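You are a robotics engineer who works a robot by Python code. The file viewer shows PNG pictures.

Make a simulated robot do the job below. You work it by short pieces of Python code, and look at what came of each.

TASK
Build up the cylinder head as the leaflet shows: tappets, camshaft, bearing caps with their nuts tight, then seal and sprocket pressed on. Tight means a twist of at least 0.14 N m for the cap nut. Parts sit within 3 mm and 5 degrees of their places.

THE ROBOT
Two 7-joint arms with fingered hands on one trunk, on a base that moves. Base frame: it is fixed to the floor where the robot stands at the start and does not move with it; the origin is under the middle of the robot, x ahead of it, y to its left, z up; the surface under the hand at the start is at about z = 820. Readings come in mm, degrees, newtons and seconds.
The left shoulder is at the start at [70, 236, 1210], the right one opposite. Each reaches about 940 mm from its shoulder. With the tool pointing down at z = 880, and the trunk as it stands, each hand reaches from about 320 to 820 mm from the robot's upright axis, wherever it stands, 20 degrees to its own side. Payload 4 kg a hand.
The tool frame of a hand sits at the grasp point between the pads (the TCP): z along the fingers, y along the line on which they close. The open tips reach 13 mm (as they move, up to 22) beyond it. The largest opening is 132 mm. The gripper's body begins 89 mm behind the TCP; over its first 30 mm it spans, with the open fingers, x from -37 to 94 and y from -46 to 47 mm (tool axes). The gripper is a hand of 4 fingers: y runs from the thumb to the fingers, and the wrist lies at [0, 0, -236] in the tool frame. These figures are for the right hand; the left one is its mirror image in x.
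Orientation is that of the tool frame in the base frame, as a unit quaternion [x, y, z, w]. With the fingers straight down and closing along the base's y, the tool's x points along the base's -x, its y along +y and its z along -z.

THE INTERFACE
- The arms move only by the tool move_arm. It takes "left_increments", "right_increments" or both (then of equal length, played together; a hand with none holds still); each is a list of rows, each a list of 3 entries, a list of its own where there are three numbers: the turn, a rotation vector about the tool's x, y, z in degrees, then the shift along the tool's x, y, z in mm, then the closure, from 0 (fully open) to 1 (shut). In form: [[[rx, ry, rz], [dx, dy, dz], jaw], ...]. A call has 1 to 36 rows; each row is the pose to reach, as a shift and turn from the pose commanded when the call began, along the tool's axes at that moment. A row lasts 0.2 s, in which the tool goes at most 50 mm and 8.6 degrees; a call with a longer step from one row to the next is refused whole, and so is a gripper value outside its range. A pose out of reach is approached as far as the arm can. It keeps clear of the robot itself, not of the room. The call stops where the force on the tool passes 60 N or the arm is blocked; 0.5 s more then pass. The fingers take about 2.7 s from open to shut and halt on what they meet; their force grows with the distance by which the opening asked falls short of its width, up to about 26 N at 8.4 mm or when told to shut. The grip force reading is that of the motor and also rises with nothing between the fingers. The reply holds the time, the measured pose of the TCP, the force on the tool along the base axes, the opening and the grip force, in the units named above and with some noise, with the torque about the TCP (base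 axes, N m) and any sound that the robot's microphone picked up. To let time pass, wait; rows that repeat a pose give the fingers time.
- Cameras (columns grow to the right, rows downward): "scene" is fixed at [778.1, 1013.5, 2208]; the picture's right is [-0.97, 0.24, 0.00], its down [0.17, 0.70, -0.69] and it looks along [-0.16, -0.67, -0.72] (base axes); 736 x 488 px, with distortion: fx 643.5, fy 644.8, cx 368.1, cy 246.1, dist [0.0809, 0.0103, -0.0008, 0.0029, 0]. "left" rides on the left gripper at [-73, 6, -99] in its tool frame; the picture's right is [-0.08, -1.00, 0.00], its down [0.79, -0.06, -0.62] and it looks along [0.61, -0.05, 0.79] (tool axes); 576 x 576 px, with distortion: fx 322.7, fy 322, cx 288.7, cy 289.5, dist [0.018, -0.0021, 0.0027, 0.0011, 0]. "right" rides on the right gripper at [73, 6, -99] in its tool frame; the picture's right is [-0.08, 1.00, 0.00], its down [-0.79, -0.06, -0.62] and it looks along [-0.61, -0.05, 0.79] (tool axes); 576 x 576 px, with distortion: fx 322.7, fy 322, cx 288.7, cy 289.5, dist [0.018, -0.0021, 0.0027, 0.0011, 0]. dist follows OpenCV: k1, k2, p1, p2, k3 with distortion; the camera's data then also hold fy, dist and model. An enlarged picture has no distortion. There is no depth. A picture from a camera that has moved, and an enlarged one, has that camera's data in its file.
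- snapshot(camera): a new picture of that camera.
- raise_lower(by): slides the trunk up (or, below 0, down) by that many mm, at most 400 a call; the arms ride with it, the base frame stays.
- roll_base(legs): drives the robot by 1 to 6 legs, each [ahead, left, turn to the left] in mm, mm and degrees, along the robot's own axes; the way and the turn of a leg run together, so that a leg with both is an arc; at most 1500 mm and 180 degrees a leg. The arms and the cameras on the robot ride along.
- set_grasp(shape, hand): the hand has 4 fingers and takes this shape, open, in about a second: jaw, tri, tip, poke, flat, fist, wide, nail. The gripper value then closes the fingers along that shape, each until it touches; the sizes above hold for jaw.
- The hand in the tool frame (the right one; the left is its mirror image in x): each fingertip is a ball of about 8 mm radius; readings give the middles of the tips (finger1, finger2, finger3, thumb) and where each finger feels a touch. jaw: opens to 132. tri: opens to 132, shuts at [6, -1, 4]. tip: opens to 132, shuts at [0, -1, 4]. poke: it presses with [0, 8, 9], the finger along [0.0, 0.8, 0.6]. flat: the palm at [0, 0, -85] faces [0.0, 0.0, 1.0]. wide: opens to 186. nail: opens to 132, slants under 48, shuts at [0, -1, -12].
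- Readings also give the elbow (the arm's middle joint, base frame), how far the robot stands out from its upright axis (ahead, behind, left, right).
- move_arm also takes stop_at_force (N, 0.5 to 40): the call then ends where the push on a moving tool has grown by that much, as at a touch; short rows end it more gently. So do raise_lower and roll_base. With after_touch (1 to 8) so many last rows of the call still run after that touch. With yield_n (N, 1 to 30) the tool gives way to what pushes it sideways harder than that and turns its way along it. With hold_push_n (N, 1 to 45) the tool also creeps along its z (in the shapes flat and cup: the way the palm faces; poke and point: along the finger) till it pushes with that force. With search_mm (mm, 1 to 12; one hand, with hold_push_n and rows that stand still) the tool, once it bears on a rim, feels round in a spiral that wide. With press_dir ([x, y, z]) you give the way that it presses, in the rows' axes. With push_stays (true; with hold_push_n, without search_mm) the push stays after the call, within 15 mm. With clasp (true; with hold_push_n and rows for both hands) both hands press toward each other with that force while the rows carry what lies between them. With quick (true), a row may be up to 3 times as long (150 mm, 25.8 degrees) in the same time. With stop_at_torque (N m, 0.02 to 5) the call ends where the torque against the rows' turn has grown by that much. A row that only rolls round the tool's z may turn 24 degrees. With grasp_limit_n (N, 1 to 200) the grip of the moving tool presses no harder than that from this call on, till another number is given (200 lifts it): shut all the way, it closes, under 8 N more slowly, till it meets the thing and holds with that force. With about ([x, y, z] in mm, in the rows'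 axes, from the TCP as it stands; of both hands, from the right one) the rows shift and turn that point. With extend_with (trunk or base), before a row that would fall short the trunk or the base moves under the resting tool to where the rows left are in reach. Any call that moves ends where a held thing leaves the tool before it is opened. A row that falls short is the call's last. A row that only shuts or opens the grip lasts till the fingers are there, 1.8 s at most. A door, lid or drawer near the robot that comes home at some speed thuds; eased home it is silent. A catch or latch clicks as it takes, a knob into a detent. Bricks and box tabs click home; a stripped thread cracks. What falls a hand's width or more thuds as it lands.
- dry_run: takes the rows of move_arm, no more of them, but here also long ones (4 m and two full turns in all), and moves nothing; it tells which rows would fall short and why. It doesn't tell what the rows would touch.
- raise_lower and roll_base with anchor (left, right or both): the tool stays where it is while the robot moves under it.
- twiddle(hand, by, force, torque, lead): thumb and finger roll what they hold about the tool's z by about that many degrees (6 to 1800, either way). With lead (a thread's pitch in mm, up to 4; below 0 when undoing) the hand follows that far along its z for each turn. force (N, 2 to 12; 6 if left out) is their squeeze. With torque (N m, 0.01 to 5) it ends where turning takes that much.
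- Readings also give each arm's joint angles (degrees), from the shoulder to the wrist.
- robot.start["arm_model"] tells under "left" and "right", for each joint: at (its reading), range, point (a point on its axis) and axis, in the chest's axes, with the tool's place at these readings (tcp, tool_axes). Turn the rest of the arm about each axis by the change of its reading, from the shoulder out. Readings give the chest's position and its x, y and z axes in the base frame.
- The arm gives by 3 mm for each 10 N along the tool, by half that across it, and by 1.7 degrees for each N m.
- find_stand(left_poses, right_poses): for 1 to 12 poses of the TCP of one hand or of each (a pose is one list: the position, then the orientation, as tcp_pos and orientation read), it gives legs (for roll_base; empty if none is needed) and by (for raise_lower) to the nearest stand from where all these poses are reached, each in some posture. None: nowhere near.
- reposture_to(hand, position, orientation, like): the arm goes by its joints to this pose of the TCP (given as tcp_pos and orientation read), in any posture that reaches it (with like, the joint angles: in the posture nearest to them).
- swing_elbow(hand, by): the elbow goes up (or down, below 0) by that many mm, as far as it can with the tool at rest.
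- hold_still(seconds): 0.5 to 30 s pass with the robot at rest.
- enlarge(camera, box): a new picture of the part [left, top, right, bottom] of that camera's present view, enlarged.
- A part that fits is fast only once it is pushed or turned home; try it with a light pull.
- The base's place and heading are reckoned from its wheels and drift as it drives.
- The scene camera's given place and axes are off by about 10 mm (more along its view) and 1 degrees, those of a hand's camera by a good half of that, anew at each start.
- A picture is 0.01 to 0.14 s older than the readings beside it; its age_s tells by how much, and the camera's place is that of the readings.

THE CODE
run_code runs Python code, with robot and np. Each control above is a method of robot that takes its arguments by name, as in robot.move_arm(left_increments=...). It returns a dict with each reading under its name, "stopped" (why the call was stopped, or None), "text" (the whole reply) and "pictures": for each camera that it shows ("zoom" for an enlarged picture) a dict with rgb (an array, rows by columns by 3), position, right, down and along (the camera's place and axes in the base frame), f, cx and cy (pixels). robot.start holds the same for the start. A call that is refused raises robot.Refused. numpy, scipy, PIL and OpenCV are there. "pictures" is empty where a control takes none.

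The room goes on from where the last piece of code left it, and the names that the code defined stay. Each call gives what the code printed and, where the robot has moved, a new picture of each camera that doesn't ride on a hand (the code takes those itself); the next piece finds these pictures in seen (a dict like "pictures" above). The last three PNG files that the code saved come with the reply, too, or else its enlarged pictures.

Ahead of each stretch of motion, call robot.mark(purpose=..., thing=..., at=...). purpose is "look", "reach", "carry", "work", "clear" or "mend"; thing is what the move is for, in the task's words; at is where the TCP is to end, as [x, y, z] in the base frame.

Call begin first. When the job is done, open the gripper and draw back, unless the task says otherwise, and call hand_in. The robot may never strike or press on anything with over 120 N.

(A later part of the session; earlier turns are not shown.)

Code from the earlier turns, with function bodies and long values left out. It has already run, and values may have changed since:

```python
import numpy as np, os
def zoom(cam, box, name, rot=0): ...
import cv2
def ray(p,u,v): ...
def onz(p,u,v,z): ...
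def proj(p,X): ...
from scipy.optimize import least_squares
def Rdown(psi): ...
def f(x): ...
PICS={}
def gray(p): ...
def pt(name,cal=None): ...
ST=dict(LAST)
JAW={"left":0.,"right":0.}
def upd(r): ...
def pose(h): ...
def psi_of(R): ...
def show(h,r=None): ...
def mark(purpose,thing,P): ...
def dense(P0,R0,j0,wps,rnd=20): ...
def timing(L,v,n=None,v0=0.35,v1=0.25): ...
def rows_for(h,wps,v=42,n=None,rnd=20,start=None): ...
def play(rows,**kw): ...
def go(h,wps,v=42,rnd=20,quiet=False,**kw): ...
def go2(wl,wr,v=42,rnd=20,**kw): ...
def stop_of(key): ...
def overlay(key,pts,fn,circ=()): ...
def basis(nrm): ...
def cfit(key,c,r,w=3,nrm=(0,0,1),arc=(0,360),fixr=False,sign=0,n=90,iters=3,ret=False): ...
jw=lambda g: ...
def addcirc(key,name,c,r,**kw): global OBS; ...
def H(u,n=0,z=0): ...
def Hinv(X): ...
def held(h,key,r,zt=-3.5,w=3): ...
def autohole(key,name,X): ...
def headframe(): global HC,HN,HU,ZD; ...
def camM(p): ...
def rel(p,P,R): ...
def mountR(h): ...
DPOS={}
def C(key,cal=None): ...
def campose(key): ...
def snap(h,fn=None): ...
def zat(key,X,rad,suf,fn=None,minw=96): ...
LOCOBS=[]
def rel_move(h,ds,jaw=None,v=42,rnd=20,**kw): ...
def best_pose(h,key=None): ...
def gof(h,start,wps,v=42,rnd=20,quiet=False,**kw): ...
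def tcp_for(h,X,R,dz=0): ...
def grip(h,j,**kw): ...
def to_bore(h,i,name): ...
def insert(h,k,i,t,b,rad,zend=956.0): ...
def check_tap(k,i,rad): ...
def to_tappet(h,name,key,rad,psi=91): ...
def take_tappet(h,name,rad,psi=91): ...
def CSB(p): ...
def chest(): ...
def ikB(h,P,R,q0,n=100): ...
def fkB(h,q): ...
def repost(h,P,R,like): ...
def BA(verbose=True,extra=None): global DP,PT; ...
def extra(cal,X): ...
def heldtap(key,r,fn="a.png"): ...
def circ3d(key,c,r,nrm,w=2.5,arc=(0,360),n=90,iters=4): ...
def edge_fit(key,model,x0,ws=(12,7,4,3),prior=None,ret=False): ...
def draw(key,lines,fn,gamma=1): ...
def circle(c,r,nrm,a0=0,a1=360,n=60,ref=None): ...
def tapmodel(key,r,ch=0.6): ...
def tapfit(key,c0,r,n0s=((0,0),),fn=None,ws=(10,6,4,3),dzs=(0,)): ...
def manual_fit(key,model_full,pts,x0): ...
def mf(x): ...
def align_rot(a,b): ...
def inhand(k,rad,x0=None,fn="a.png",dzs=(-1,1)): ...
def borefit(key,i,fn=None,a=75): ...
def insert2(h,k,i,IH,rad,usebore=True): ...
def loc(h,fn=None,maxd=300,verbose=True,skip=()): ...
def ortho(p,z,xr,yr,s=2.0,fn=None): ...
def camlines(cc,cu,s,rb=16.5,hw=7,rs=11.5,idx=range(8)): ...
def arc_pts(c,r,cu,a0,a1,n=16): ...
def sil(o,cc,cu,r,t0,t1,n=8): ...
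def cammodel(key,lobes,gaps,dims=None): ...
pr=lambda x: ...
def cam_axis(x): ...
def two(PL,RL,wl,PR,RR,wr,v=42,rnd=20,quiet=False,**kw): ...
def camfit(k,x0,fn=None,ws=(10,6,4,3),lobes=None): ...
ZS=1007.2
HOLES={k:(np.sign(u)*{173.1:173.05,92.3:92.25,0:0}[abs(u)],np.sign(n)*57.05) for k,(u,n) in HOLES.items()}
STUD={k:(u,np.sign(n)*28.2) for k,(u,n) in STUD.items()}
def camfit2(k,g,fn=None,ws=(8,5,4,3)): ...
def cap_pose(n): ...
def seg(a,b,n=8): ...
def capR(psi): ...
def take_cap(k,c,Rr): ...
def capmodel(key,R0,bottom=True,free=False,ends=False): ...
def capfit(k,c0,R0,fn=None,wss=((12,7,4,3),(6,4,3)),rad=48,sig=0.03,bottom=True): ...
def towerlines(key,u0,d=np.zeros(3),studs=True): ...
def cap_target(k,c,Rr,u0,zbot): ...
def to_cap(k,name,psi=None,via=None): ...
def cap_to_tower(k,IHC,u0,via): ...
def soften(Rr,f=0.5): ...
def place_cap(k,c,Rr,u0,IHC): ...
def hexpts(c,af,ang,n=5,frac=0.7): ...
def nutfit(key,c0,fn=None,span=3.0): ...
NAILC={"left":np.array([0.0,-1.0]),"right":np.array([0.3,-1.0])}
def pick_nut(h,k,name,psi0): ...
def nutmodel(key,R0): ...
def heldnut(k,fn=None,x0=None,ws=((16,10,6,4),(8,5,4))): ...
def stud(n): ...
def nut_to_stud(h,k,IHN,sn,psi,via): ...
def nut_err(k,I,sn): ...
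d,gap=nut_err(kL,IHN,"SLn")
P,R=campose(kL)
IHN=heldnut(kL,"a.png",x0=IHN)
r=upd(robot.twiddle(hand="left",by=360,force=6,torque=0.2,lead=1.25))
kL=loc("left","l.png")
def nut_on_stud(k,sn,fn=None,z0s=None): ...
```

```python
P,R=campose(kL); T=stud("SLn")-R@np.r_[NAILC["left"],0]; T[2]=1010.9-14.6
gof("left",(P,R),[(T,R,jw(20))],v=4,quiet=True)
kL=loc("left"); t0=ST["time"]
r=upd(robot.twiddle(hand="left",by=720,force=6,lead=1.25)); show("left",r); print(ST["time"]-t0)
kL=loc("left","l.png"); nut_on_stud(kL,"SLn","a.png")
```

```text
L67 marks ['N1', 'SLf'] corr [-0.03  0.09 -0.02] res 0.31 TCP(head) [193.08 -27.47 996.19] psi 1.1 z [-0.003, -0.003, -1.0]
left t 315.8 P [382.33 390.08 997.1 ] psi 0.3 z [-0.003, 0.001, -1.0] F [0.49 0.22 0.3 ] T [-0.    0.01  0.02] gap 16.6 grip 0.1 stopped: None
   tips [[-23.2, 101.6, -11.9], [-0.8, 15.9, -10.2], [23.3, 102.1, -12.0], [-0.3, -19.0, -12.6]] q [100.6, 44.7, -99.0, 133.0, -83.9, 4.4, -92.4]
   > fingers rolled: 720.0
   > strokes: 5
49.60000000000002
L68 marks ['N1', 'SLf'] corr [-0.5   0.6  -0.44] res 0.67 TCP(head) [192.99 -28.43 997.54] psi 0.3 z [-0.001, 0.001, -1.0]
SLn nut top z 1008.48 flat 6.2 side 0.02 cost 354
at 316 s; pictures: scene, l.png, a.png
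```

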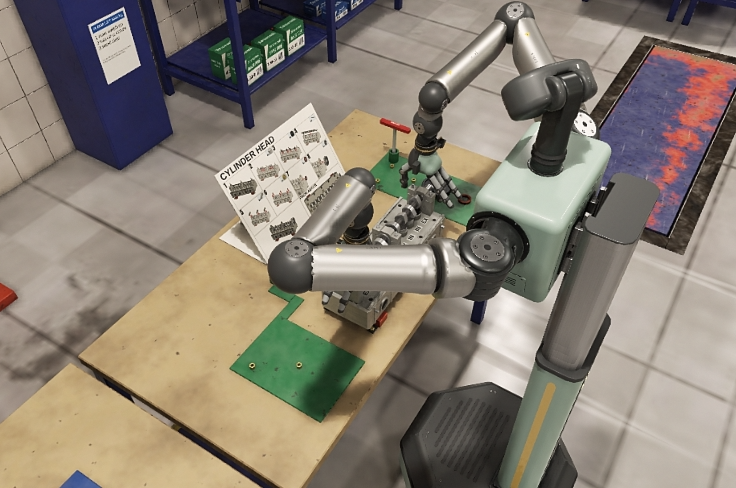

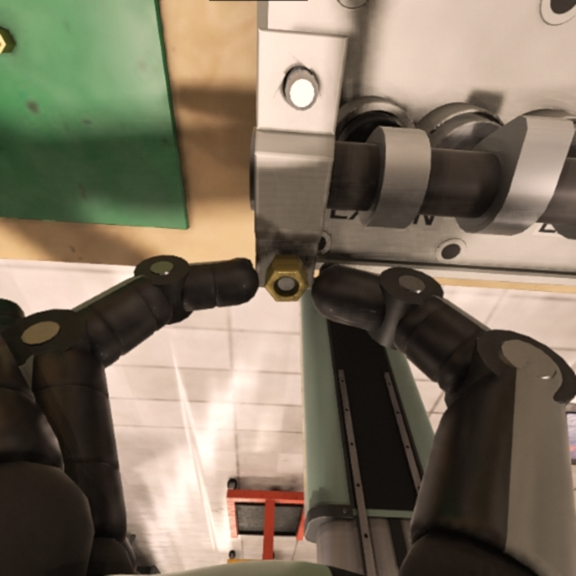

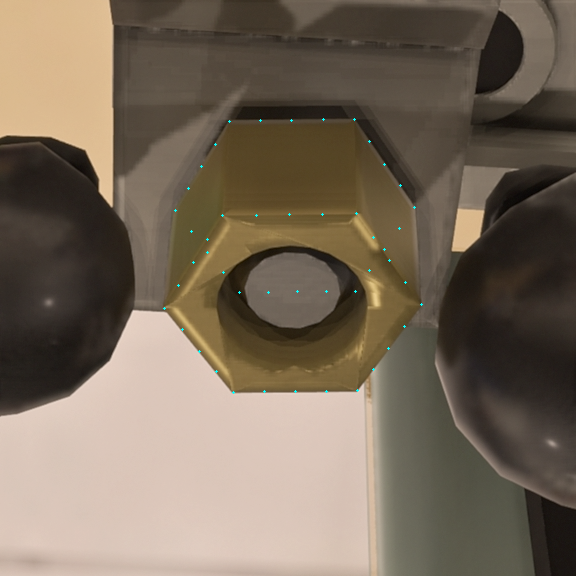

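```python
PSI0=0.92
def stroke_rows(psi_now,strokes,jopen,jshut,shift=(0,0,0),end_open=True,dz_per_deg=0.0,first_shut=False,step=22):
    """strokes: list of (psi_start,psi_end). rows relative to the present pose; + about tool z = psi falling"""
    rows=[]; a=0.; sh=np.array(shift,float)
    def turn(a0,a1,j,dz=0):
        nonlocal sh
        n=max(1,int(np.ceil(abs(a1-a0)/step))); s0=sh.copy()
        for i in range(1,n+1):
            sh=s0+[0,0,dz*i/n]; rows.append([[0,0,float(a0+(a1-a0)*i/n)],sh.tolist(),float(j)])
        rows.append([[0,0,float(a1)],sh.tolist(),float(j)])
    for i,(p0,p1) in enumerate(strokes):
        a0,a1=psi_now-p0,psi_now-p1
        if not(first_shut and i==0):
            if abs(a0-a)>0.5: turn(a,a0,jopen)
            rows.append([[0,0,float(a0)],sh.tolist(),float(jshut)])
        turn(a0,a1,jshut,dz_per_deg*(a1-a0)); a=a1
        if end_open or i<len(strokes)-1: rows.append([[0,0,float(a)],sh.tolist(),float(jopen)])
    return rows
def centre_on(h,k,sn,z,jaw,psi=None,v=5):
    P,R=campose(k); R2=Rdown(psi_of(R) if psi is None else psi); T=stud(sn)-R2@np.r_[NAILC[h],0]; T[2]=z
    return gof(h,(P,R),[(T,R2,jaw)],v=v,quiet=True)
def about(h): return [float(NAILC[h][0]),float(NAILC[h][1]),0.]
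centre_on("left",kL,"SLn",998.3,jw(21)); t0=ST["time"]
rows=stroke_rows(psi_of(pose("left")[1]),[(36.2,-59),(61,-59)],jw(21),jw(9)); print(len(rows))
r=play({"left":rows},grasp_limit_n=8,stop_at_torque=0.12,about=about("left")); show("left",r); print(ST["time"]-t0)
kL=loc("left","l.png"); nut_on_stud(kL,"SLn","a.png")
```

```text
27
left t 325.2 P [383.13 388.47 997.5 ] psi -58.8 z [-0.004, -0.004, -1.0] F [ 0.64 -0.06  0.6 ] T [-0.01  0.04  0.  ] gap 21.2 grip 0.0 stopped: None
   tips [[-23.1, 100.8, -10.5], [-0.5, 18.3, -10.8], [23.6, 96.0, -6.9], [-0.3, -20.6, -12.8]] q [116.4, 40.8, -118.4, 133.4, -68.9, 7.4, -150.5]
   > left joints allow a turn about the tool's z of: [20.0, -320.0]
8.800000000000011
L69 marks ['N0', 'N1', 'F0', 'SLn'] corr [ 0.21  1.4  -0.73] res 0.98 TCP(head) [192.21 -26.79 997.36] psi -58.9 z [-0.003, -0.004, -1.0]
SLn nut top z 1008.35 flat 14.3 side 0.11 cost 886
at 325 s; pictures: scene, l.png, a.png
```

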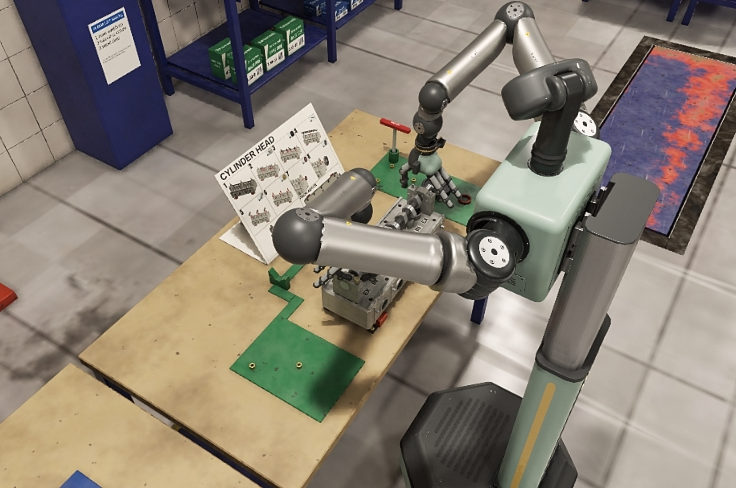

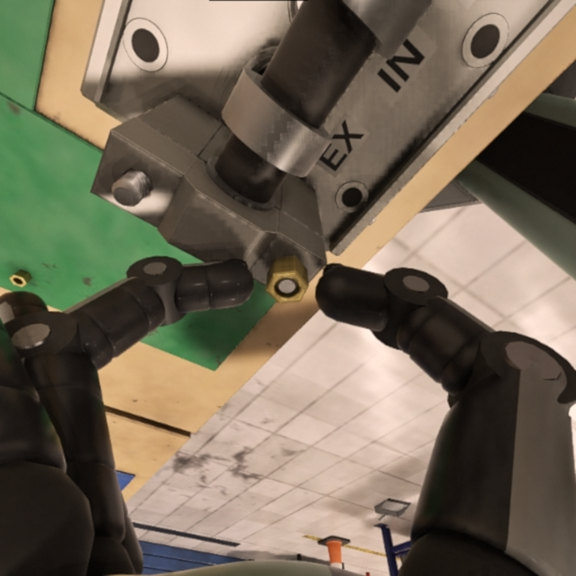

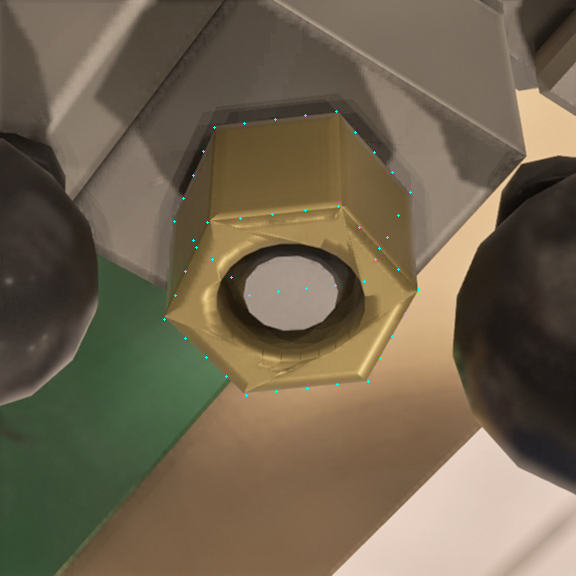

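```python
kR=snap("right"); kk=zat(kR,stud("SLn"),25,"x","a.png",minw=48)
P,R=campose(kL); tips=P+np.array(ST["left_fingertips"])@R.T; cp=C(kR)["position"]
overlay(kk,[],"b.png",[(tips[1],8.5,tips[1]-cp),(tips[3],8.5,tips[3]-cp)])
z=zoom("scene",[335,262,395,302],"c.png")
```

```text
at 325 s; pictures: a.png, b.png, c.png
```

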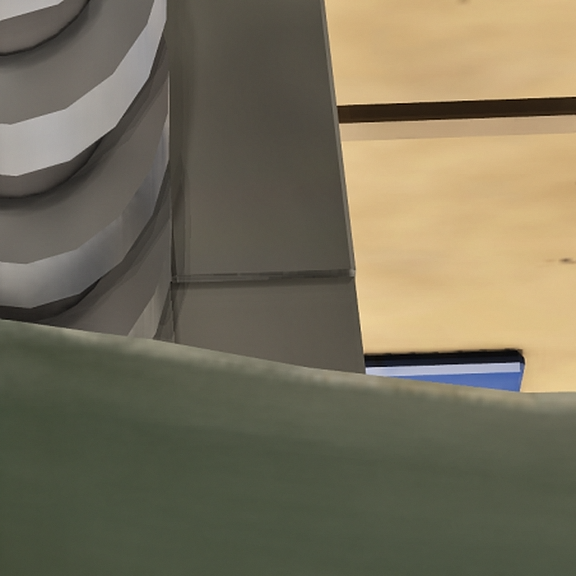

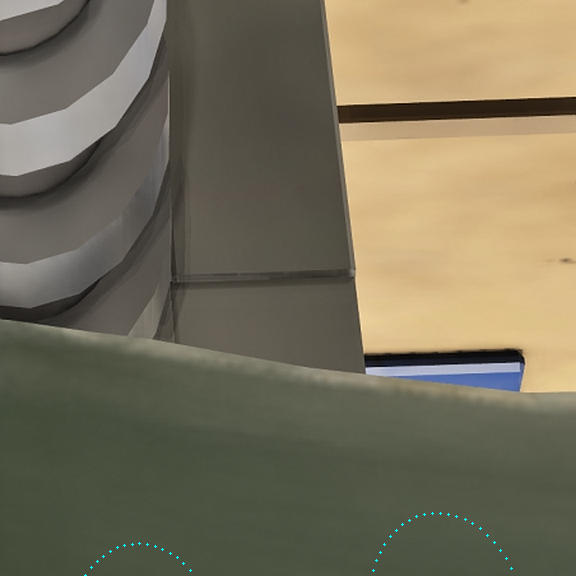

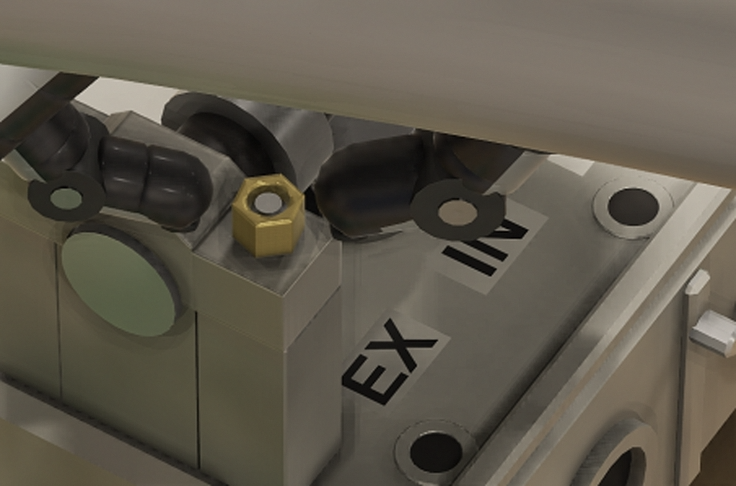

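```python
for z in(996.7,998.3):
    print(z,Hinv(onz(C("L68s"),114,308,z)),Hinv(onz(C("L68s"),440,327,z)),Hinv(onz(C("L68s"),116,27,z)),Hinv(onz(C("L68s"),483,48,z)),Hinv(onz(C("L69s"),522,157,z)))
c,Rr,q=capfit(kL,H(191.9,0,996.7),capR(90.9),"a.png",sig=0.003,bottom=False)
```

```text
996.7 [203.28 -38.31 996.7 ] [181.52 -38.27 996.7 ] [203.29 -17.15 996.7 ] [181.37 -16.95 996.7 ] [181.54 -38.47 996.7 ]
998.3 [203.15 -37.06 998.3 ] [181.74 -37.02 998.3 ] [203.16 -16.25 998.3 ] [181.59 -16.05 998.3 ] [180.81 -37.69 998.3 ]
cap [410.01 389.21 997.94] head [191.5   -0.67 997.94] yaw 90.98 tilt [-0.04  0.79] q 0.66 tool [-13.74  22.22  -0.64]
at 325 s; pictures: a.png
```

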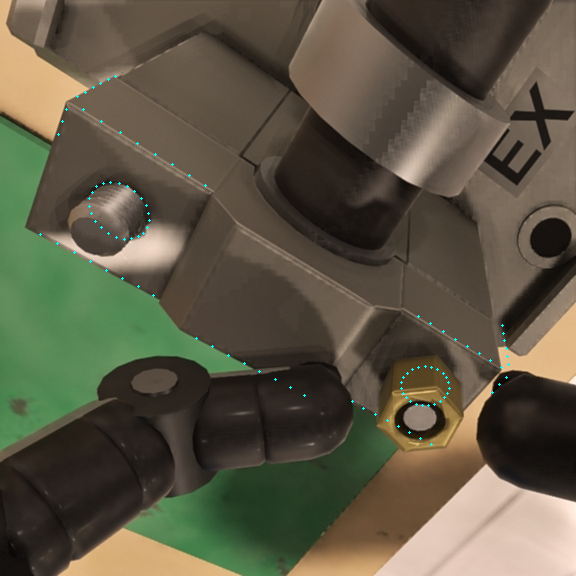

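```python
P,R=campose(kL); R2=Rdown(31); T=stud("SLn")-R2@np.r_[NAILC["left"],0]
gof("left",(P,R),[((T[0],T[1],997.8),Rdown(-20),jw(21)),((T[0],T[1],993.3),R2,jw(21))],v=42,rnd=10,quiet=True)
kL=loc("left"); t0=ST["time"]
rows=stroke_rows(31,[(31,-29)]*3,jw(21),jw(8),end_open=False); print(len(rows))
r=play({"left":rows},grasp_limit_n=10,stop_at_torque=0.12,about=about("left")); show("left",r); print(ST["time"]-t0)
kL=loc("left","l.png"); nut_on_stud(kL,"SLn","a.png")
```

```text
L70 marks ['F0', 'F1', 'SLf', 'SLn'] corr [-0.51  0.96  0.31] res 0.48 TCP(head) [191.97 -29.13 994.68] psi 31.1 z [-0.0, 0.003, -1.0]
25
left t 338.2 P [383.11 389.88 993.6 ] psi -29.2 z [0.002, -0.002, -1.0] F [-0.87  1.4   0.1 ] T [-0.03 -0.04  0.03] gap 9.7 grip 6.1 stopped: None
   tips [[-23.7, 84.1, 1.8], [0.2, 11.9, -12.1], [23.0, 83.7, 1.0], [-0.9, -15.4, -14.1]] q [115.3, 41.3, -117.4, 133.7, -69.8, 6.4, -120.5]
   > left_touch: [-, [-0.6, 6.0, -9.9], -, [0.5, -6.9, -13.2]]
   > left joints allow a turn about the tool's z of: [50.0, -290.0]
9.5
L71 marks ['N0', 'N1', 'SLf', 'SLn'] corr [-0.83  0.47 -0.45] res 0.85 TCP(head) [192.97 -27.95 994.4 ] psi -29.0 z [0.004, -0.002, -1.0]
SLn nut top z 1007.49 flat 59.0 side -0.11 cost 2220
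at 338 s; pictures: scene, l.png, a.png
```

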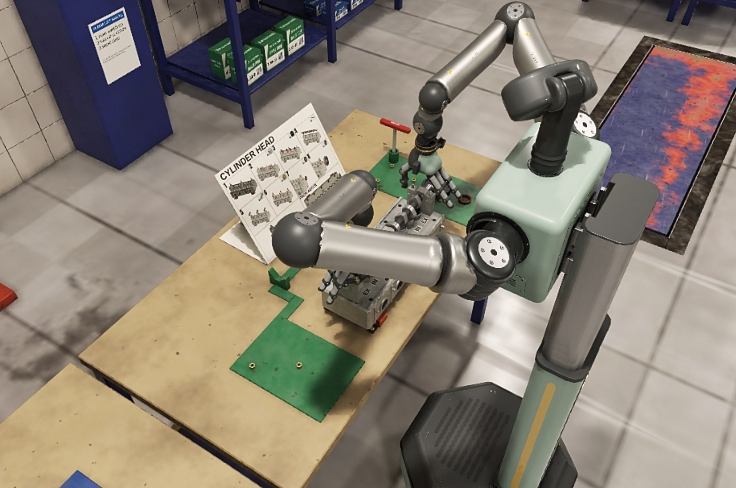

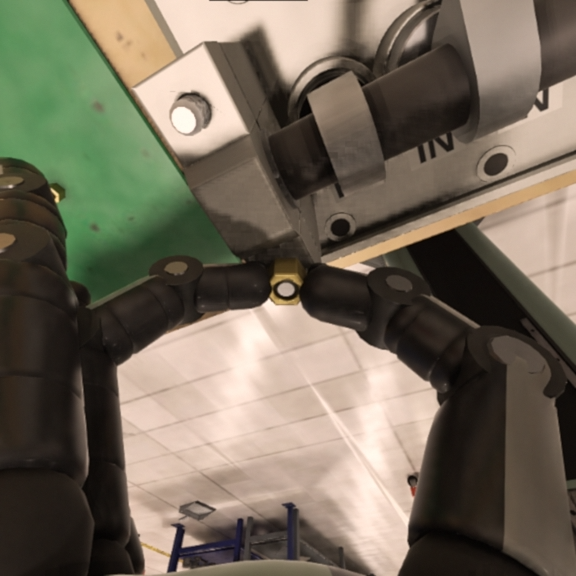

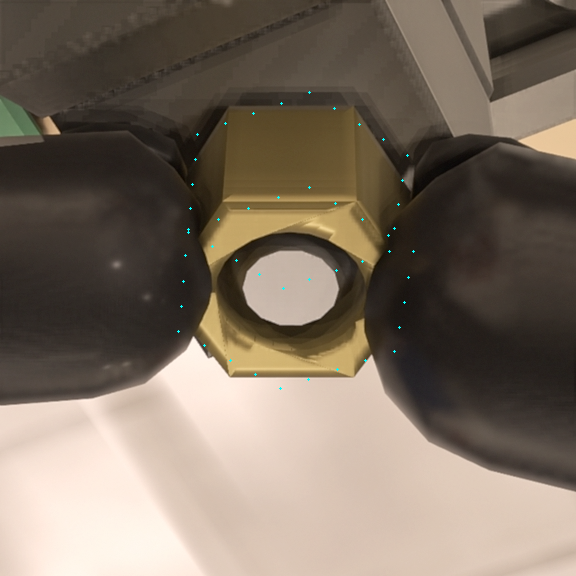

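```python
def nut_height(k,sn,fn=None,z0=None):
    S=stud(sn); kk=zat(k,S,12,"q",minw=48)
    c,r_,q=cfit(kk,S,2.78,w=0.9); o=C(kk)["position"]
    def m(x): return [circle(c+[0,0,x[0]],x[1],(0,0,1),n=60)]
    out=[edge_fit(kk,m,[z,4.33],ws=(8,5,4),prior=lambda x:np.array([(x[1]-4.33)/.02])) for z in (np.arange(-1,2.6,.6) if z0 is None else z0)]
    x,q2=max(out,key=lambda t:t[1])
    if fn: draw(kk,m(x)+[circle(c,2.78,(0,0,1),n=30)],fn,.8)
    print(sn,"nut top above stud top %.2f (r %.2f q %.2f, stud q %.2f)"%(x[0],x[1],q2,q)); return x[0]
nut_height(kL,"SLn")
def run_low(h,n,jshut,lim,tq,dz=0,psi_c=0.92,half=30,step=22):
    ps=psi_of(pose(h)[1]); j0=jw(21)
    rows=[[[0,0,0],[0,0,0],j0]] if JAW[h]>j0+.01 else []
    rows+=stroke_rows(ps,[(psi_c+half,psi_c-half)]*n,j0,jshut,shift=(0,0,dz),end_open=False,step=step); t0=ST["time"]
    r=play({h:rows},grasp_limit_n=lim,stop_at_torque=tq,about=about(h)); show(h,r); print(len(rows),"rows",round(ST["time"]-t0,1),"s"); return r
r=run_low("left",3,jw(5),14,0.12,dz=1.2)
kL=loc("left","l.png"); nut_height(kL,"SLn","a.png")
```

```text
SLn nut top above stud top 0.40 (r 4.38 q 0.78, stud q 1.00)
left t 348.2 P [382.91 389.24 991.4 ] psi -28.7 z [0.002, 0.002, -1.0] F [-1.29  0.83 -0.3 ] T [0.06 0.01 0.03] gap 8.8 grip 13.6 stopped: None
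   tips [[-23.1, 87.6, -0.9], [0.0, 11.1, -11.2], [22.6, 89.0, -2.2], [0.4, -13.6, -12.7]] q [114.8, 41.1, -117.0, 133.6, -70.2, 6.3, -120.3]
   > left_touch: [-, [-1.6, 8.3, -10.2], -, [1.2, -6.7, -12.6]]
   > left joints allow a turn about the tool's z of: [50.0, -290.0]
30 rows 10.0 s
L72 marks ['N0', 'N1', 'SLf', 'SLn'] corr [ 0.24  0.8  -0.53] res 0.90 TCP(head) [192.8  -27.83 992.59] psi -28.8 z [0.004, 0.002, -1.0]
SLn nut top above stud top -0.22 (r 4.36 q 0.67, stud q 1.00)
at 348 s; pictures: scene, l.png, a.png
```

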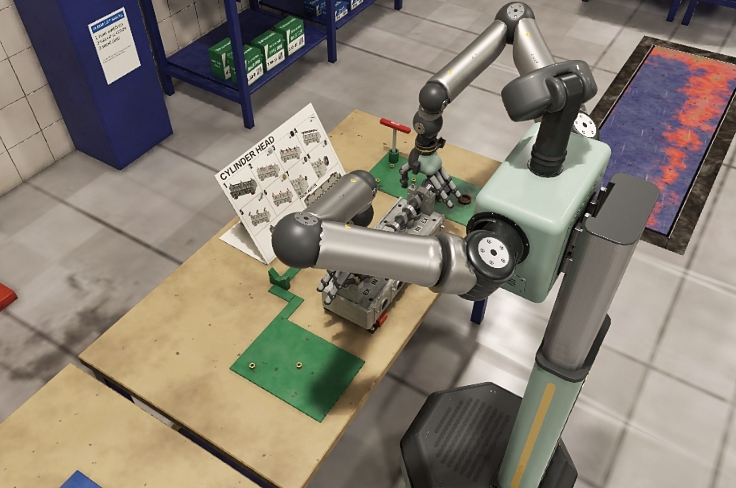

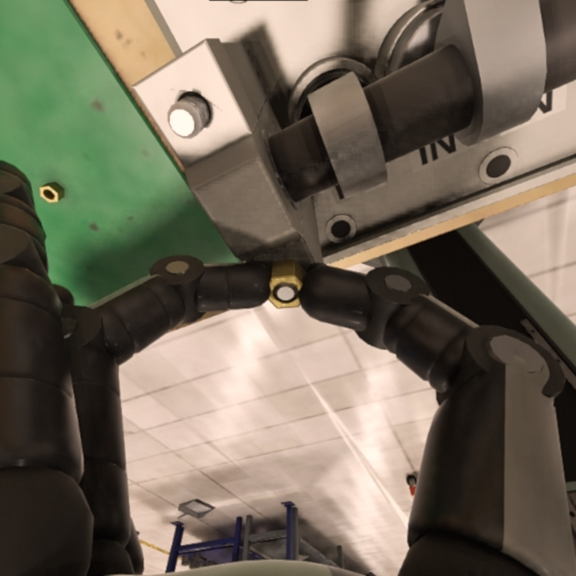

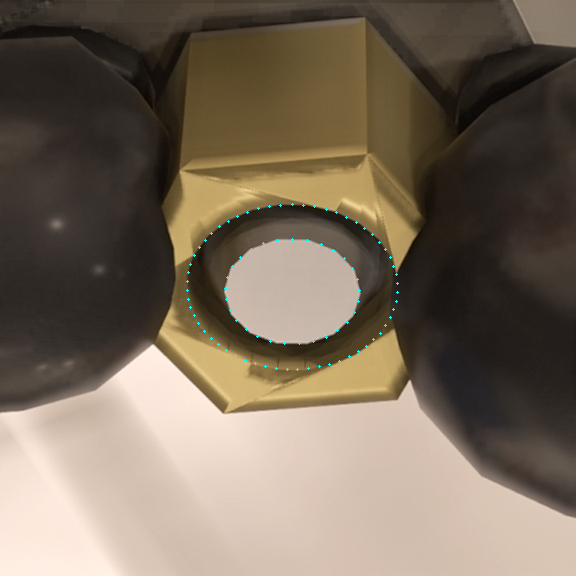

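```python
r=run_low("left",3,jw(5),14,0.08)
kL=loc("left","l.png"); nut_height(kL,"SLn","a.png")
```

```text
left t 359.3 P [381.77 389.65 992.4 ] psi -28.9 z [0.005, 0.005, -1.0] F [-0.58  1.12  0.3 ] T [ 0.04 -0.01 -0.01] gap 9.1 grip 5.4 stopped: None
   tips [[-22.2, 78.9, 3.4], [0.0, 11.1, -11.2], [23.1, 79.8, 2.6], [-0.5, -14.7, -12.7]] q [115.1, 40.9, -117.3, 133.8, -70.1, 6.2, -120.1]
   > left_touch: [-, [-2.2, 6.6, -9.0], -, [0.9, -7.5, -12.4]]
   > left joints allow a turn about the tool's z of: [50.0, -290.0]
30 rows 11.1 s
L73 marks ['N0', 'N1', 'SLf', 'SLn'] corr [-1.16  1.16  0.72] res 0.66 TCP(head) [193.48 -28.06 992.67] psi -29.0 z [0.005, 0.006, -1.0]
SLn nut top above stud top -0.66 (r 4.36 q 0.73, stud q 1.00)
at 359 s; pictures: scene, l.png, a.png
```

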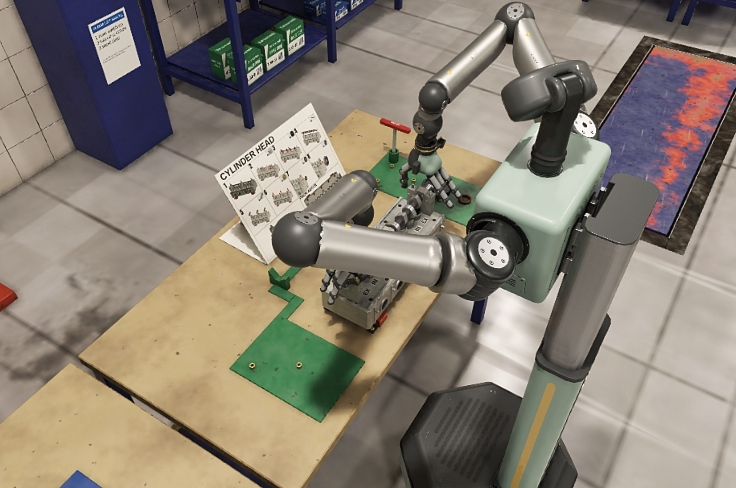

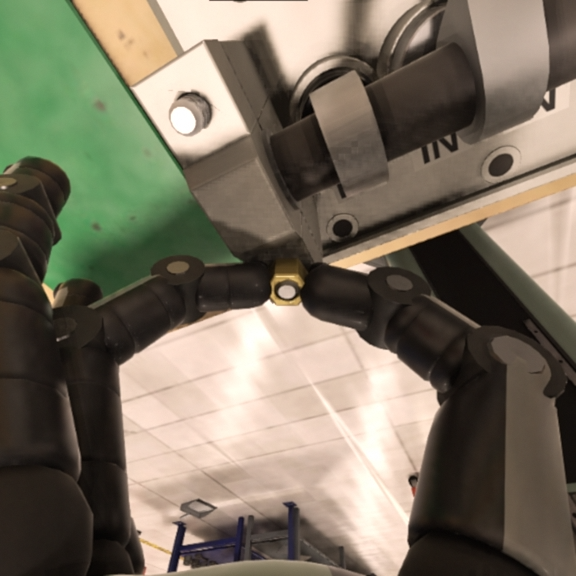

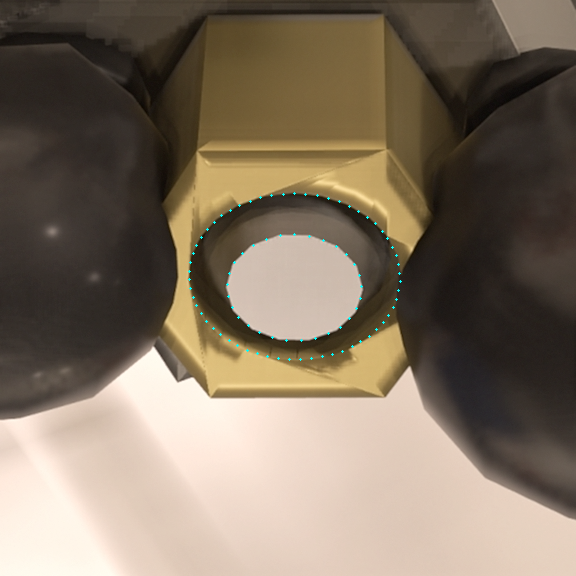

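```python
grip("left",jw(21))
kL=loc("left"); z,flat=nut_on_stud(kL,"SLn")
centre_on("left",kL,"SLn",992.3,jw(21),psi=flat-90+60*np.round((8-(flat-90))/60)+2,v=42)
kL=loc("left")
r=play({"left":[[[0,0,0],[0,0,0],JAW["left"]]]*3},hold_push_n=2); show("left",r)
r=grip("left",1.0,grasp_limit_n=200); show("left",r)
kL=loc("left","l.png"); nut_height(kL,"SLn","a.png")
```

```text
L74 marks ['N0', 'N1', 'SLf', 'SLn'] corr [0.26 0.02 0.67] res 1.66 TCP(head) [192.74 -28.18 993.51] psi -29.3 z [0.005, 0.005, -1.0]
SLn nut top z 1006.34 flat 37.4 side 0.14 cost 387
L75 marks ['SLn'] corr [-0.62 -0.13  0.5 ] res 0.18 TCP(head) [192.6  -28.96 991.6 ] psi 9.7 z [-0.003, -0.004, -1.0]
left t 363.9 P [382.91 389.52 989.  ] psi 9.5 z [-0.003, -0.004, -1.0] F [ 0.42  0.15 -0.4 ] T [0.01 0.02 0.  ] gap 21.4 grip 0.0 stopped: None
   tips [[-23.4, 101.2, -10.3], [0.2, 19.6, -10.4], [22.6, 102.6, -12.7], [0.1, -19.5, -12.0]] q [113.3, 41.7, -116.0, 133.3, -70.8, 5.8, -82.6]
   > left joints allow a turn about the tool's z of: [90.0, -250.0]
left t 365.2 P [383.2  388.68 989.4 ] psi 9.1 z [-0.002, -0.005, -1.0] F [-0.27 -0.57  1.  ] T [-0.05 -0.02 -0.15] gap 14.7 grip 25.9 stopped: None
   tips [[-23.0, 87.5, -1.9], [-0.3, 16.3, -10.8], [23.5, 88.6, -2.3], [0.3, -17.9, -12.0]] q [113.4, 41.8, -115.9, 133.3, -70.8, 5.8, -82.8]
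   > left_touch: [-, [4.1, 10.7, -4.2], -, [-4.9, -11.5, -2.6]]
   > left joints allow a turn about the tool's z of: [90.0, -250.0]
L76 marks ['SLn'] corr [-0.04  0.46 -0.05] res 0.09 TCP(head) [192.02 -27.38 991.49] psi 9.2 z [-0.002, -0.005, -1.0]
SLn nut top above stud top -0.66 (r 4.43 q 0.90, stud q 0.94)
at 365 s; pictures: scene, l.png, a.png
```

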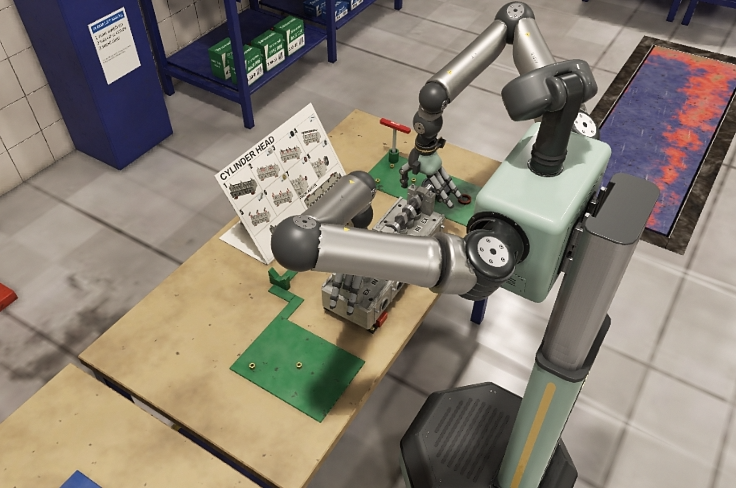

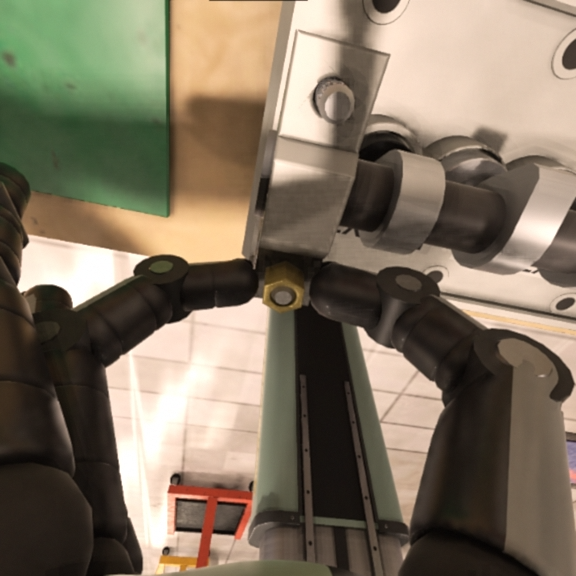

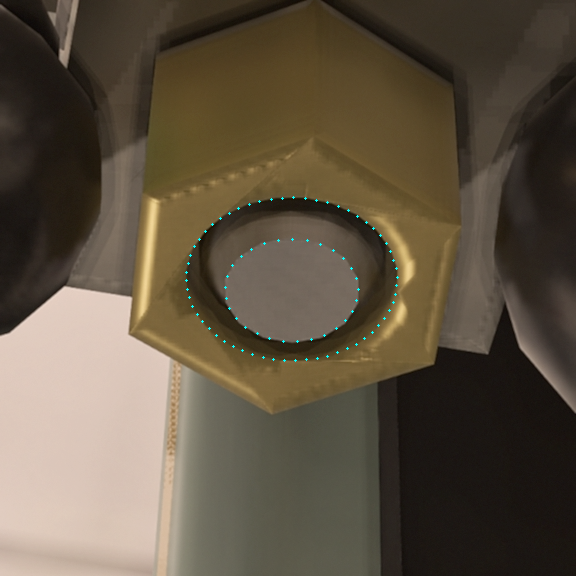

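```python
mark("mend","cap nut",stud("SLn")-[0,0,14])
grip("left",jw(21))
r=play({"left":[[[0,0,0],[0,0,-2.2],jw(21)]]*2})
r=grip("left",1.0,grasp_limit_n=200); show("left",r)
kL=loc("left","l.png"); nut_height(kL,"SLn","a.png")
```

```text
left t 368.2 P [381.79 388.52 991.2 ] psi 9.1 z [0.0, -0.004, -1.0] F [ 0.73 -1.26  0.5 ] T [-0.05 -0.02 -0.18] gap 14.4 grip 26.3 stopped: None
   tips [[-22.7, 89.1, -2.1], [-0.3, 15.7, -10.0], [23.1, 91.6, -3.1], [-0.6, -17.7, -12.6]] q [113.5, 41.9, -115.9, 133.5, -70.9, 5.9, -82.8]
   > left_touch: [-, [5.3, 11.0, -3.3], -, [-5.6, -11.9, -2.5]]
   > left joints allow a turn about the tool's z of: [90.0, -250.0]
L77 marks [] corr [0. 0. 0.] res 0.00 TCP(head) [191.74 -27.53 990.79] psi 9.1 z [-0.001, -0.005, -1.0]
SLn nut top above stud top -0.37 (r 4.34 q 0.60, stud q 0.62)
at 368 s; pictures: scene, l.png, a.png
```

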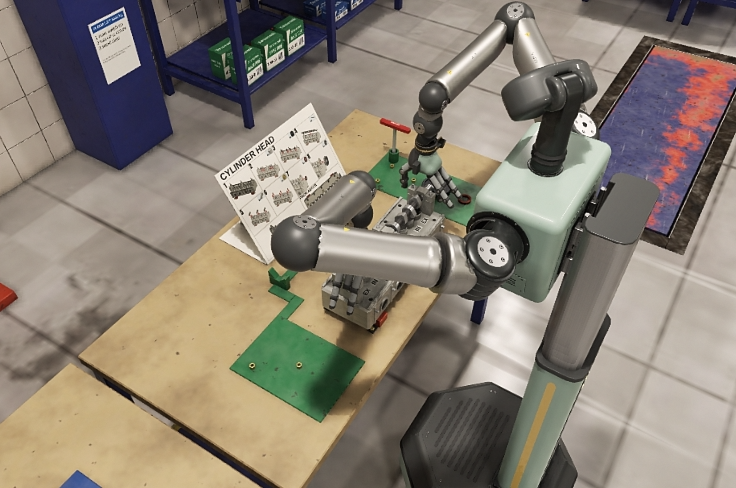

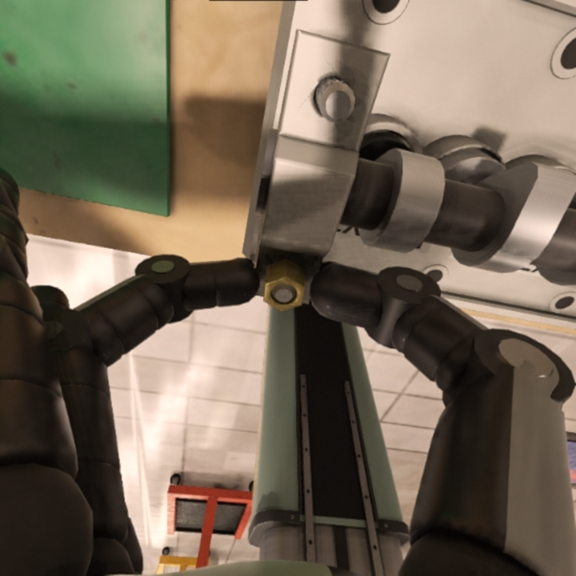

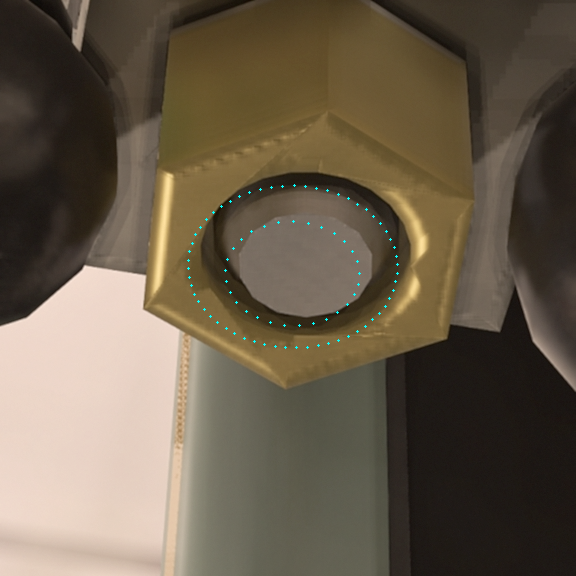

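```python
grip("left",jw(21))
NUTTED=set()
def loc(h,fn=None,maxd=300,verbose=True,skip=()):
    key=snap(h,fn); got=[]; C0={}; DPOS[key]=np.zeros(3)
    LM=[(n,H(u_,n_,ZD),5.5,3.2,1,maxd) for n,(u_,n_) in HOLES.items()]+[(n,H(u_,n_,ZS),2.78,1.3,0,260) for n,(u_,n_) in STUD.items()]
    def solve():
        def f(x):
            e=[x/0.8]
            for k,n,X,u,v in got:
                o,d=ray(C0[k],u,v); e.append(np.cross(X-o-x,d)/(0.08+0.0008*np.linalg.norm(X-o)))
            return np.concatenate(e)
        return least_squares(f,np.zeros(3),loss="soft_l1",f_scale=1.5)
    todo=[]
    for n,X,rad,w,sg,md in LM:
        if n in skip: continue
        p=C(key); d=X-p["position"]
        if d@p["along"]<25 or np.linalg.norm(d)>md or (sg==0 and -d[2]/np.linalg.norm(d)<0.45): continue
        u,v=proj(p,X)[0]
        if not(0<u<576 and 2<v<560): continue
        todo.append((zat(key,X,2.2*rad+(2 if sg==0 else 0),"h"+n,minw=96 if sg else 64),n,X,rad,w,sg))
    for ps in range(2):
        rest=[]
        for k,n,X,rad,w,sg in todo:
            best=None
            seeds=[np.zeros(3)] if (sg or got) else [np.array(s_) for s_ in((0,0,0),(1,0,0),(-1,0,0),(0,1,0),(0,-1,0))]
            for s_ in seeds:
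                try: c,r,q=cfit(k,X+s_,rad,w=(w if not got else (0.7 if sg==0 else 2)),sign=sg)
                except Exception: continue
                if q>(0.8 if sg else 0.7) and abs(r-rad)<0.07*rad and np.linalg.norm(c-X)<5 and (best is None or q>best[2]): best=(c,r,q)
            if best is None: rest.append((k,n,X,rad,w,sg)); continue
            got.append((k,n,X,*proj(C(k),best[0])[0])); C0[k]=dict(C(k)); C0[k]["position"]=C0[k]["position"]-DPOS[key]
            DPOS[key]=solve().x
        todo=rest
        if not got: break
    s=solve(); DPOS[key]=s.x; sd=np.sqrt(np.diag(np.linalg.inv(s.jac.T@s.jac)))
    LOCOBS.extend([(k,n,u,v) for k,n,X,u,v in got])
    P,R=campose(key)
    if verbose: print(key,"marks",[g[1] for g in got],"corr",s.x,"sdz %.2f res %.2f"%(sd[2],np.abs(s.fun[3:]).max(initial=0)),"TCP(head)",Hinv(P),"psi %.1f"%psi_of(R),"z",np.round(R[:,2],3).tolist())
    return key
kL=loc("left","l.png"); show("left")
```

```text
L78 marks ['N2', 'F1', 'SLn'] corr [-0.41  1.19 -0.51] sdz 0.28 res 1.12 TCP(head) [193.   -27.88 991.44] psi 9.5 z [-0.002, -0.006, -1.0]
left t 369.5 P [382.06 389.23 991.  ] psi 9.4 z [-0.001, -0.003, -1.0] F [-0.15  0.28 -0.5 ] T [-0.01 -0.    0.01] gap 21.0 grip 0.1 stopped: None
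   tips [[-22.1, 98.2, -7.4], [0.6, 18.1, -9.9], [22.5, 92.7, -4.2], [-0.7, -20.4, -13.5]] q [113.6, 41.9, -115.9, 133.3, -71.0, 6.1, -82.7]
at 370 s; pictures: scene, l.png
```

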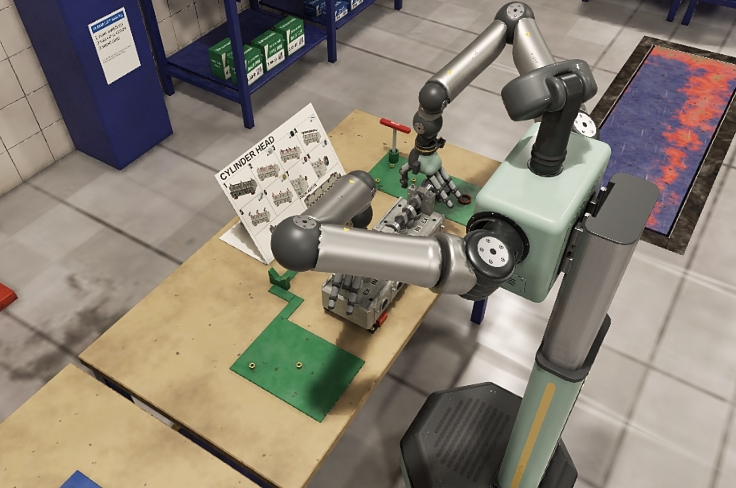

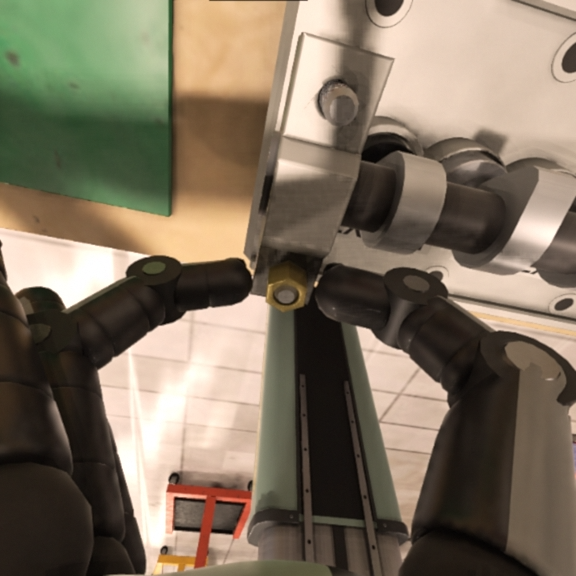

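```python
r=play({"left":[[[0,0,0],[0,0,-1.4],jw(21)]]*2})
kL=loc("left")
if campose(kL)[0][2]>992.2:
    r=grip("left",1.0,grasp_limit_n=200); show("left",r)
    kL=loc("left","l.png"); nut_height(kL,"SLn","a.png")
```

```text
L79 marks ['N2', 'F1', 'SLn'] corr [-0.72  0.91  0.24] sdz 0.26 res 0.71 TCP(head) [193.12 -28.13 993.13] psi 9.5 z [-0.001, -0.002, -1.0]
left t 371.4 P [383.49 388.54 992.  ] psi 9.4 z [-0.002, -0.001, -1.0] F [ 0.79 -0.48 -0.5 ] T [0.03 0.04 0.04] gap 9.7 grip 26.0 stopped: None
   tips [[-22.7, 95.2, -5.8], [0.3, 11.6, -12.0], [23.1, 93.0, -3.8], [0.0, -15.3, -12.5]] q [113.7, 41.9, -115.8, 133.4, -71.1, 6.3, -82.6]
   > left_touch: [-, [-0.3, 5.7, -7.7], -, [2.7, -9.2, -9.7]]
   > left joints allow a turn about the tool's z of: [90.0, -250.0]
L80 marks ['N1', 'N2', 'F1', 'SLn'] corr [-0.81  0.99  0.18] sdz 0.25 res 0.82 TCP(head) [193.35 -27.79 992.81] psi 9.5 z [-0.002, -0.001, -1.0]
SLn nut top above stud top -0.66 (r 4.36 q 0.80, stud q 0.94)
at 371 s; pictures: scene, l.png, a.png
```

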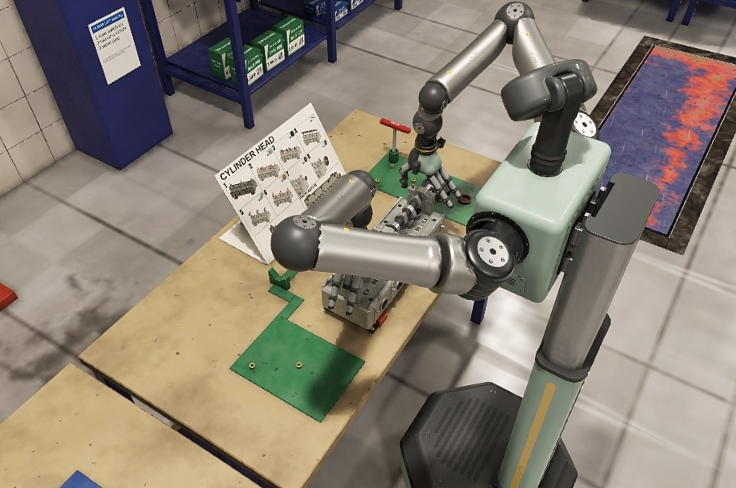

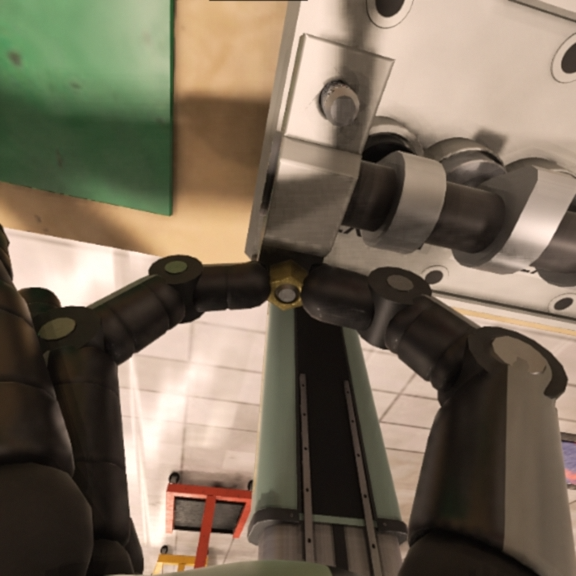

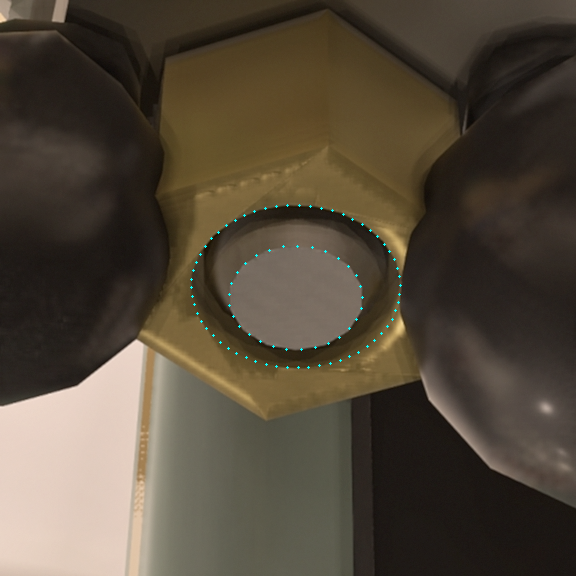

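```python
mark("work","cap nut",stud("SLn")-[0,0,14])
rows=[[[0,0,3.0*i],[0,0,0],1.0] for i in range(1,13)]
r=play({"left":rows},stop_at_torque=0.2,about=about("left")); show("left",r)
kL=loc("left","l.png"); nut_height(kL,"SLn","a.png")
```

```text
left t 374.2 P [382.99 388.75 993.4 ] psi -26.5 z [-0.005, 0.003, -1.0] F [ 1.07 -0.48  0.  ] T [ 0.09 -0.01  0.1 ] gap 9.1 grip 26.0 stopped: None
   tips [[-23.5, 77.2, 4.4], [-0.2, 11.8, -10.3], [22.2, 86.4, -0.5], [0.0, -15.3, -12.5]] q [114.8, 41.1, -116.9, 133.2, -70.4, 6.8, -118.3]
   > left_touch: [-, [-1.4, 8.4, -6.5], -, [1.6, -7.6, -10.5]]
   > left joints allow a turn about the tool's z of: [50.0, -290.0]
L81 marks ['N0', 'N1', 'SLf', 'SLn'] corr [-0.07  0.51  0.06] sdz 0.26 res 0.57 TCP(head) [192.8  -27.06 993.28] psi -26.6 z [-0.004, 0.002, -1.0]
SLn nut top above stud top -0.81 (r 4.36 q 0.80, stud q 1.00)
at 374 s; pictures: scene, l.png, a.png
```

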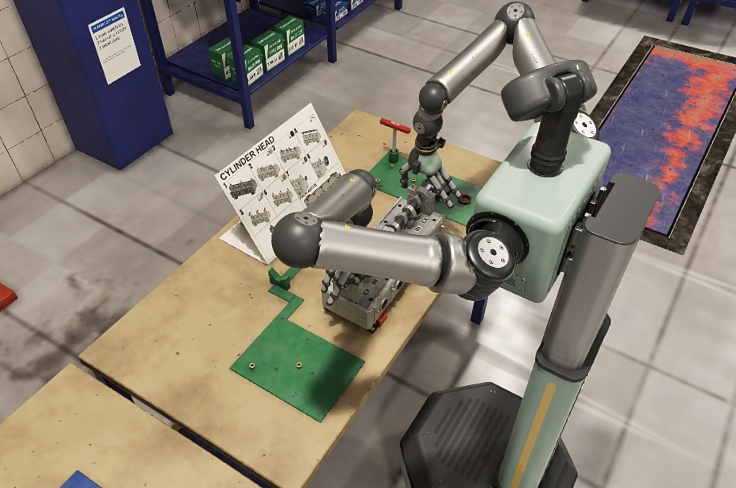

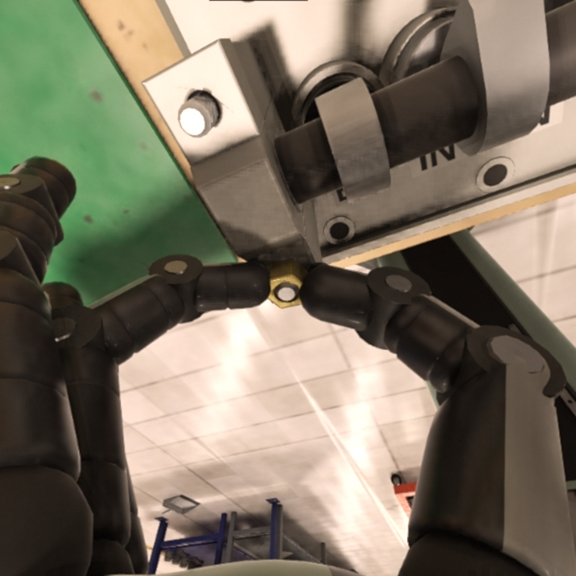

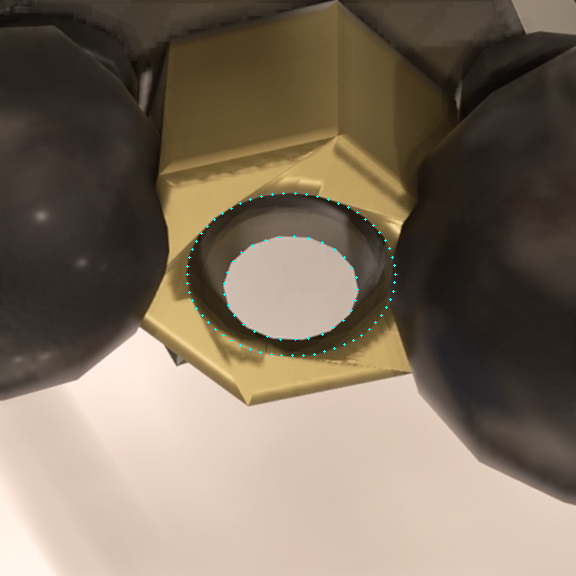

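```python
ps=psi_of(pose("left")[1]); a0=ps-33
rows=[[[0,0,0],[0,0,0],jw(21)]]+[[[0,0,a0*i/3],[0,0,0],jw(21)] for i in(1,2,3,3)]+[[[0,0,a0],[0,0,0],1.0]]
r=play({"left":rows},about=about("left")); show("left",r)
kL=loc("left","l.png"); nut_height(kL,"SLn","b.png")
```

```text
left t 377.4 P [381.3  388.44 993.  ] psi 33.0 z [-0.005, -0.004, -1.0] F [-2.19  0.18  0.  ] T [ 0.04 -0.02  0.  ] gap 9.8 grip 26.4 stopped: None
   tips [[-22.7, 98.8, -9.0], [-0.2, 11.8, -10.3], [23.3, 98.1, -9.0], [0.5, -14.2, -13.9]] q [112.2, 42.5, -113.9, 133.5, -72.5, 6.0, -59.0]
   > left_touch: [-, [-2.1, 5.4, -5.8], -, [0.5, -9.4, -10.1]]
   > left joints allow a turn about the tool's z of: [110.0, -230.0]
L82 marks ['F0', 'F1', 'SLf', 'SLn'] corr [-1.54 -0.01  0.01] sdz 0.27 res 0.63 TCP(head) [192.43 -29.37 993.56] psi 33.1 z [-0.003, -0.004, -1.0]
SLn nut top above stud top -0.82 (r 4.37 q 0.78, stud q 0.97)
at 377 s; pictures: scene, l.png, b.png
```

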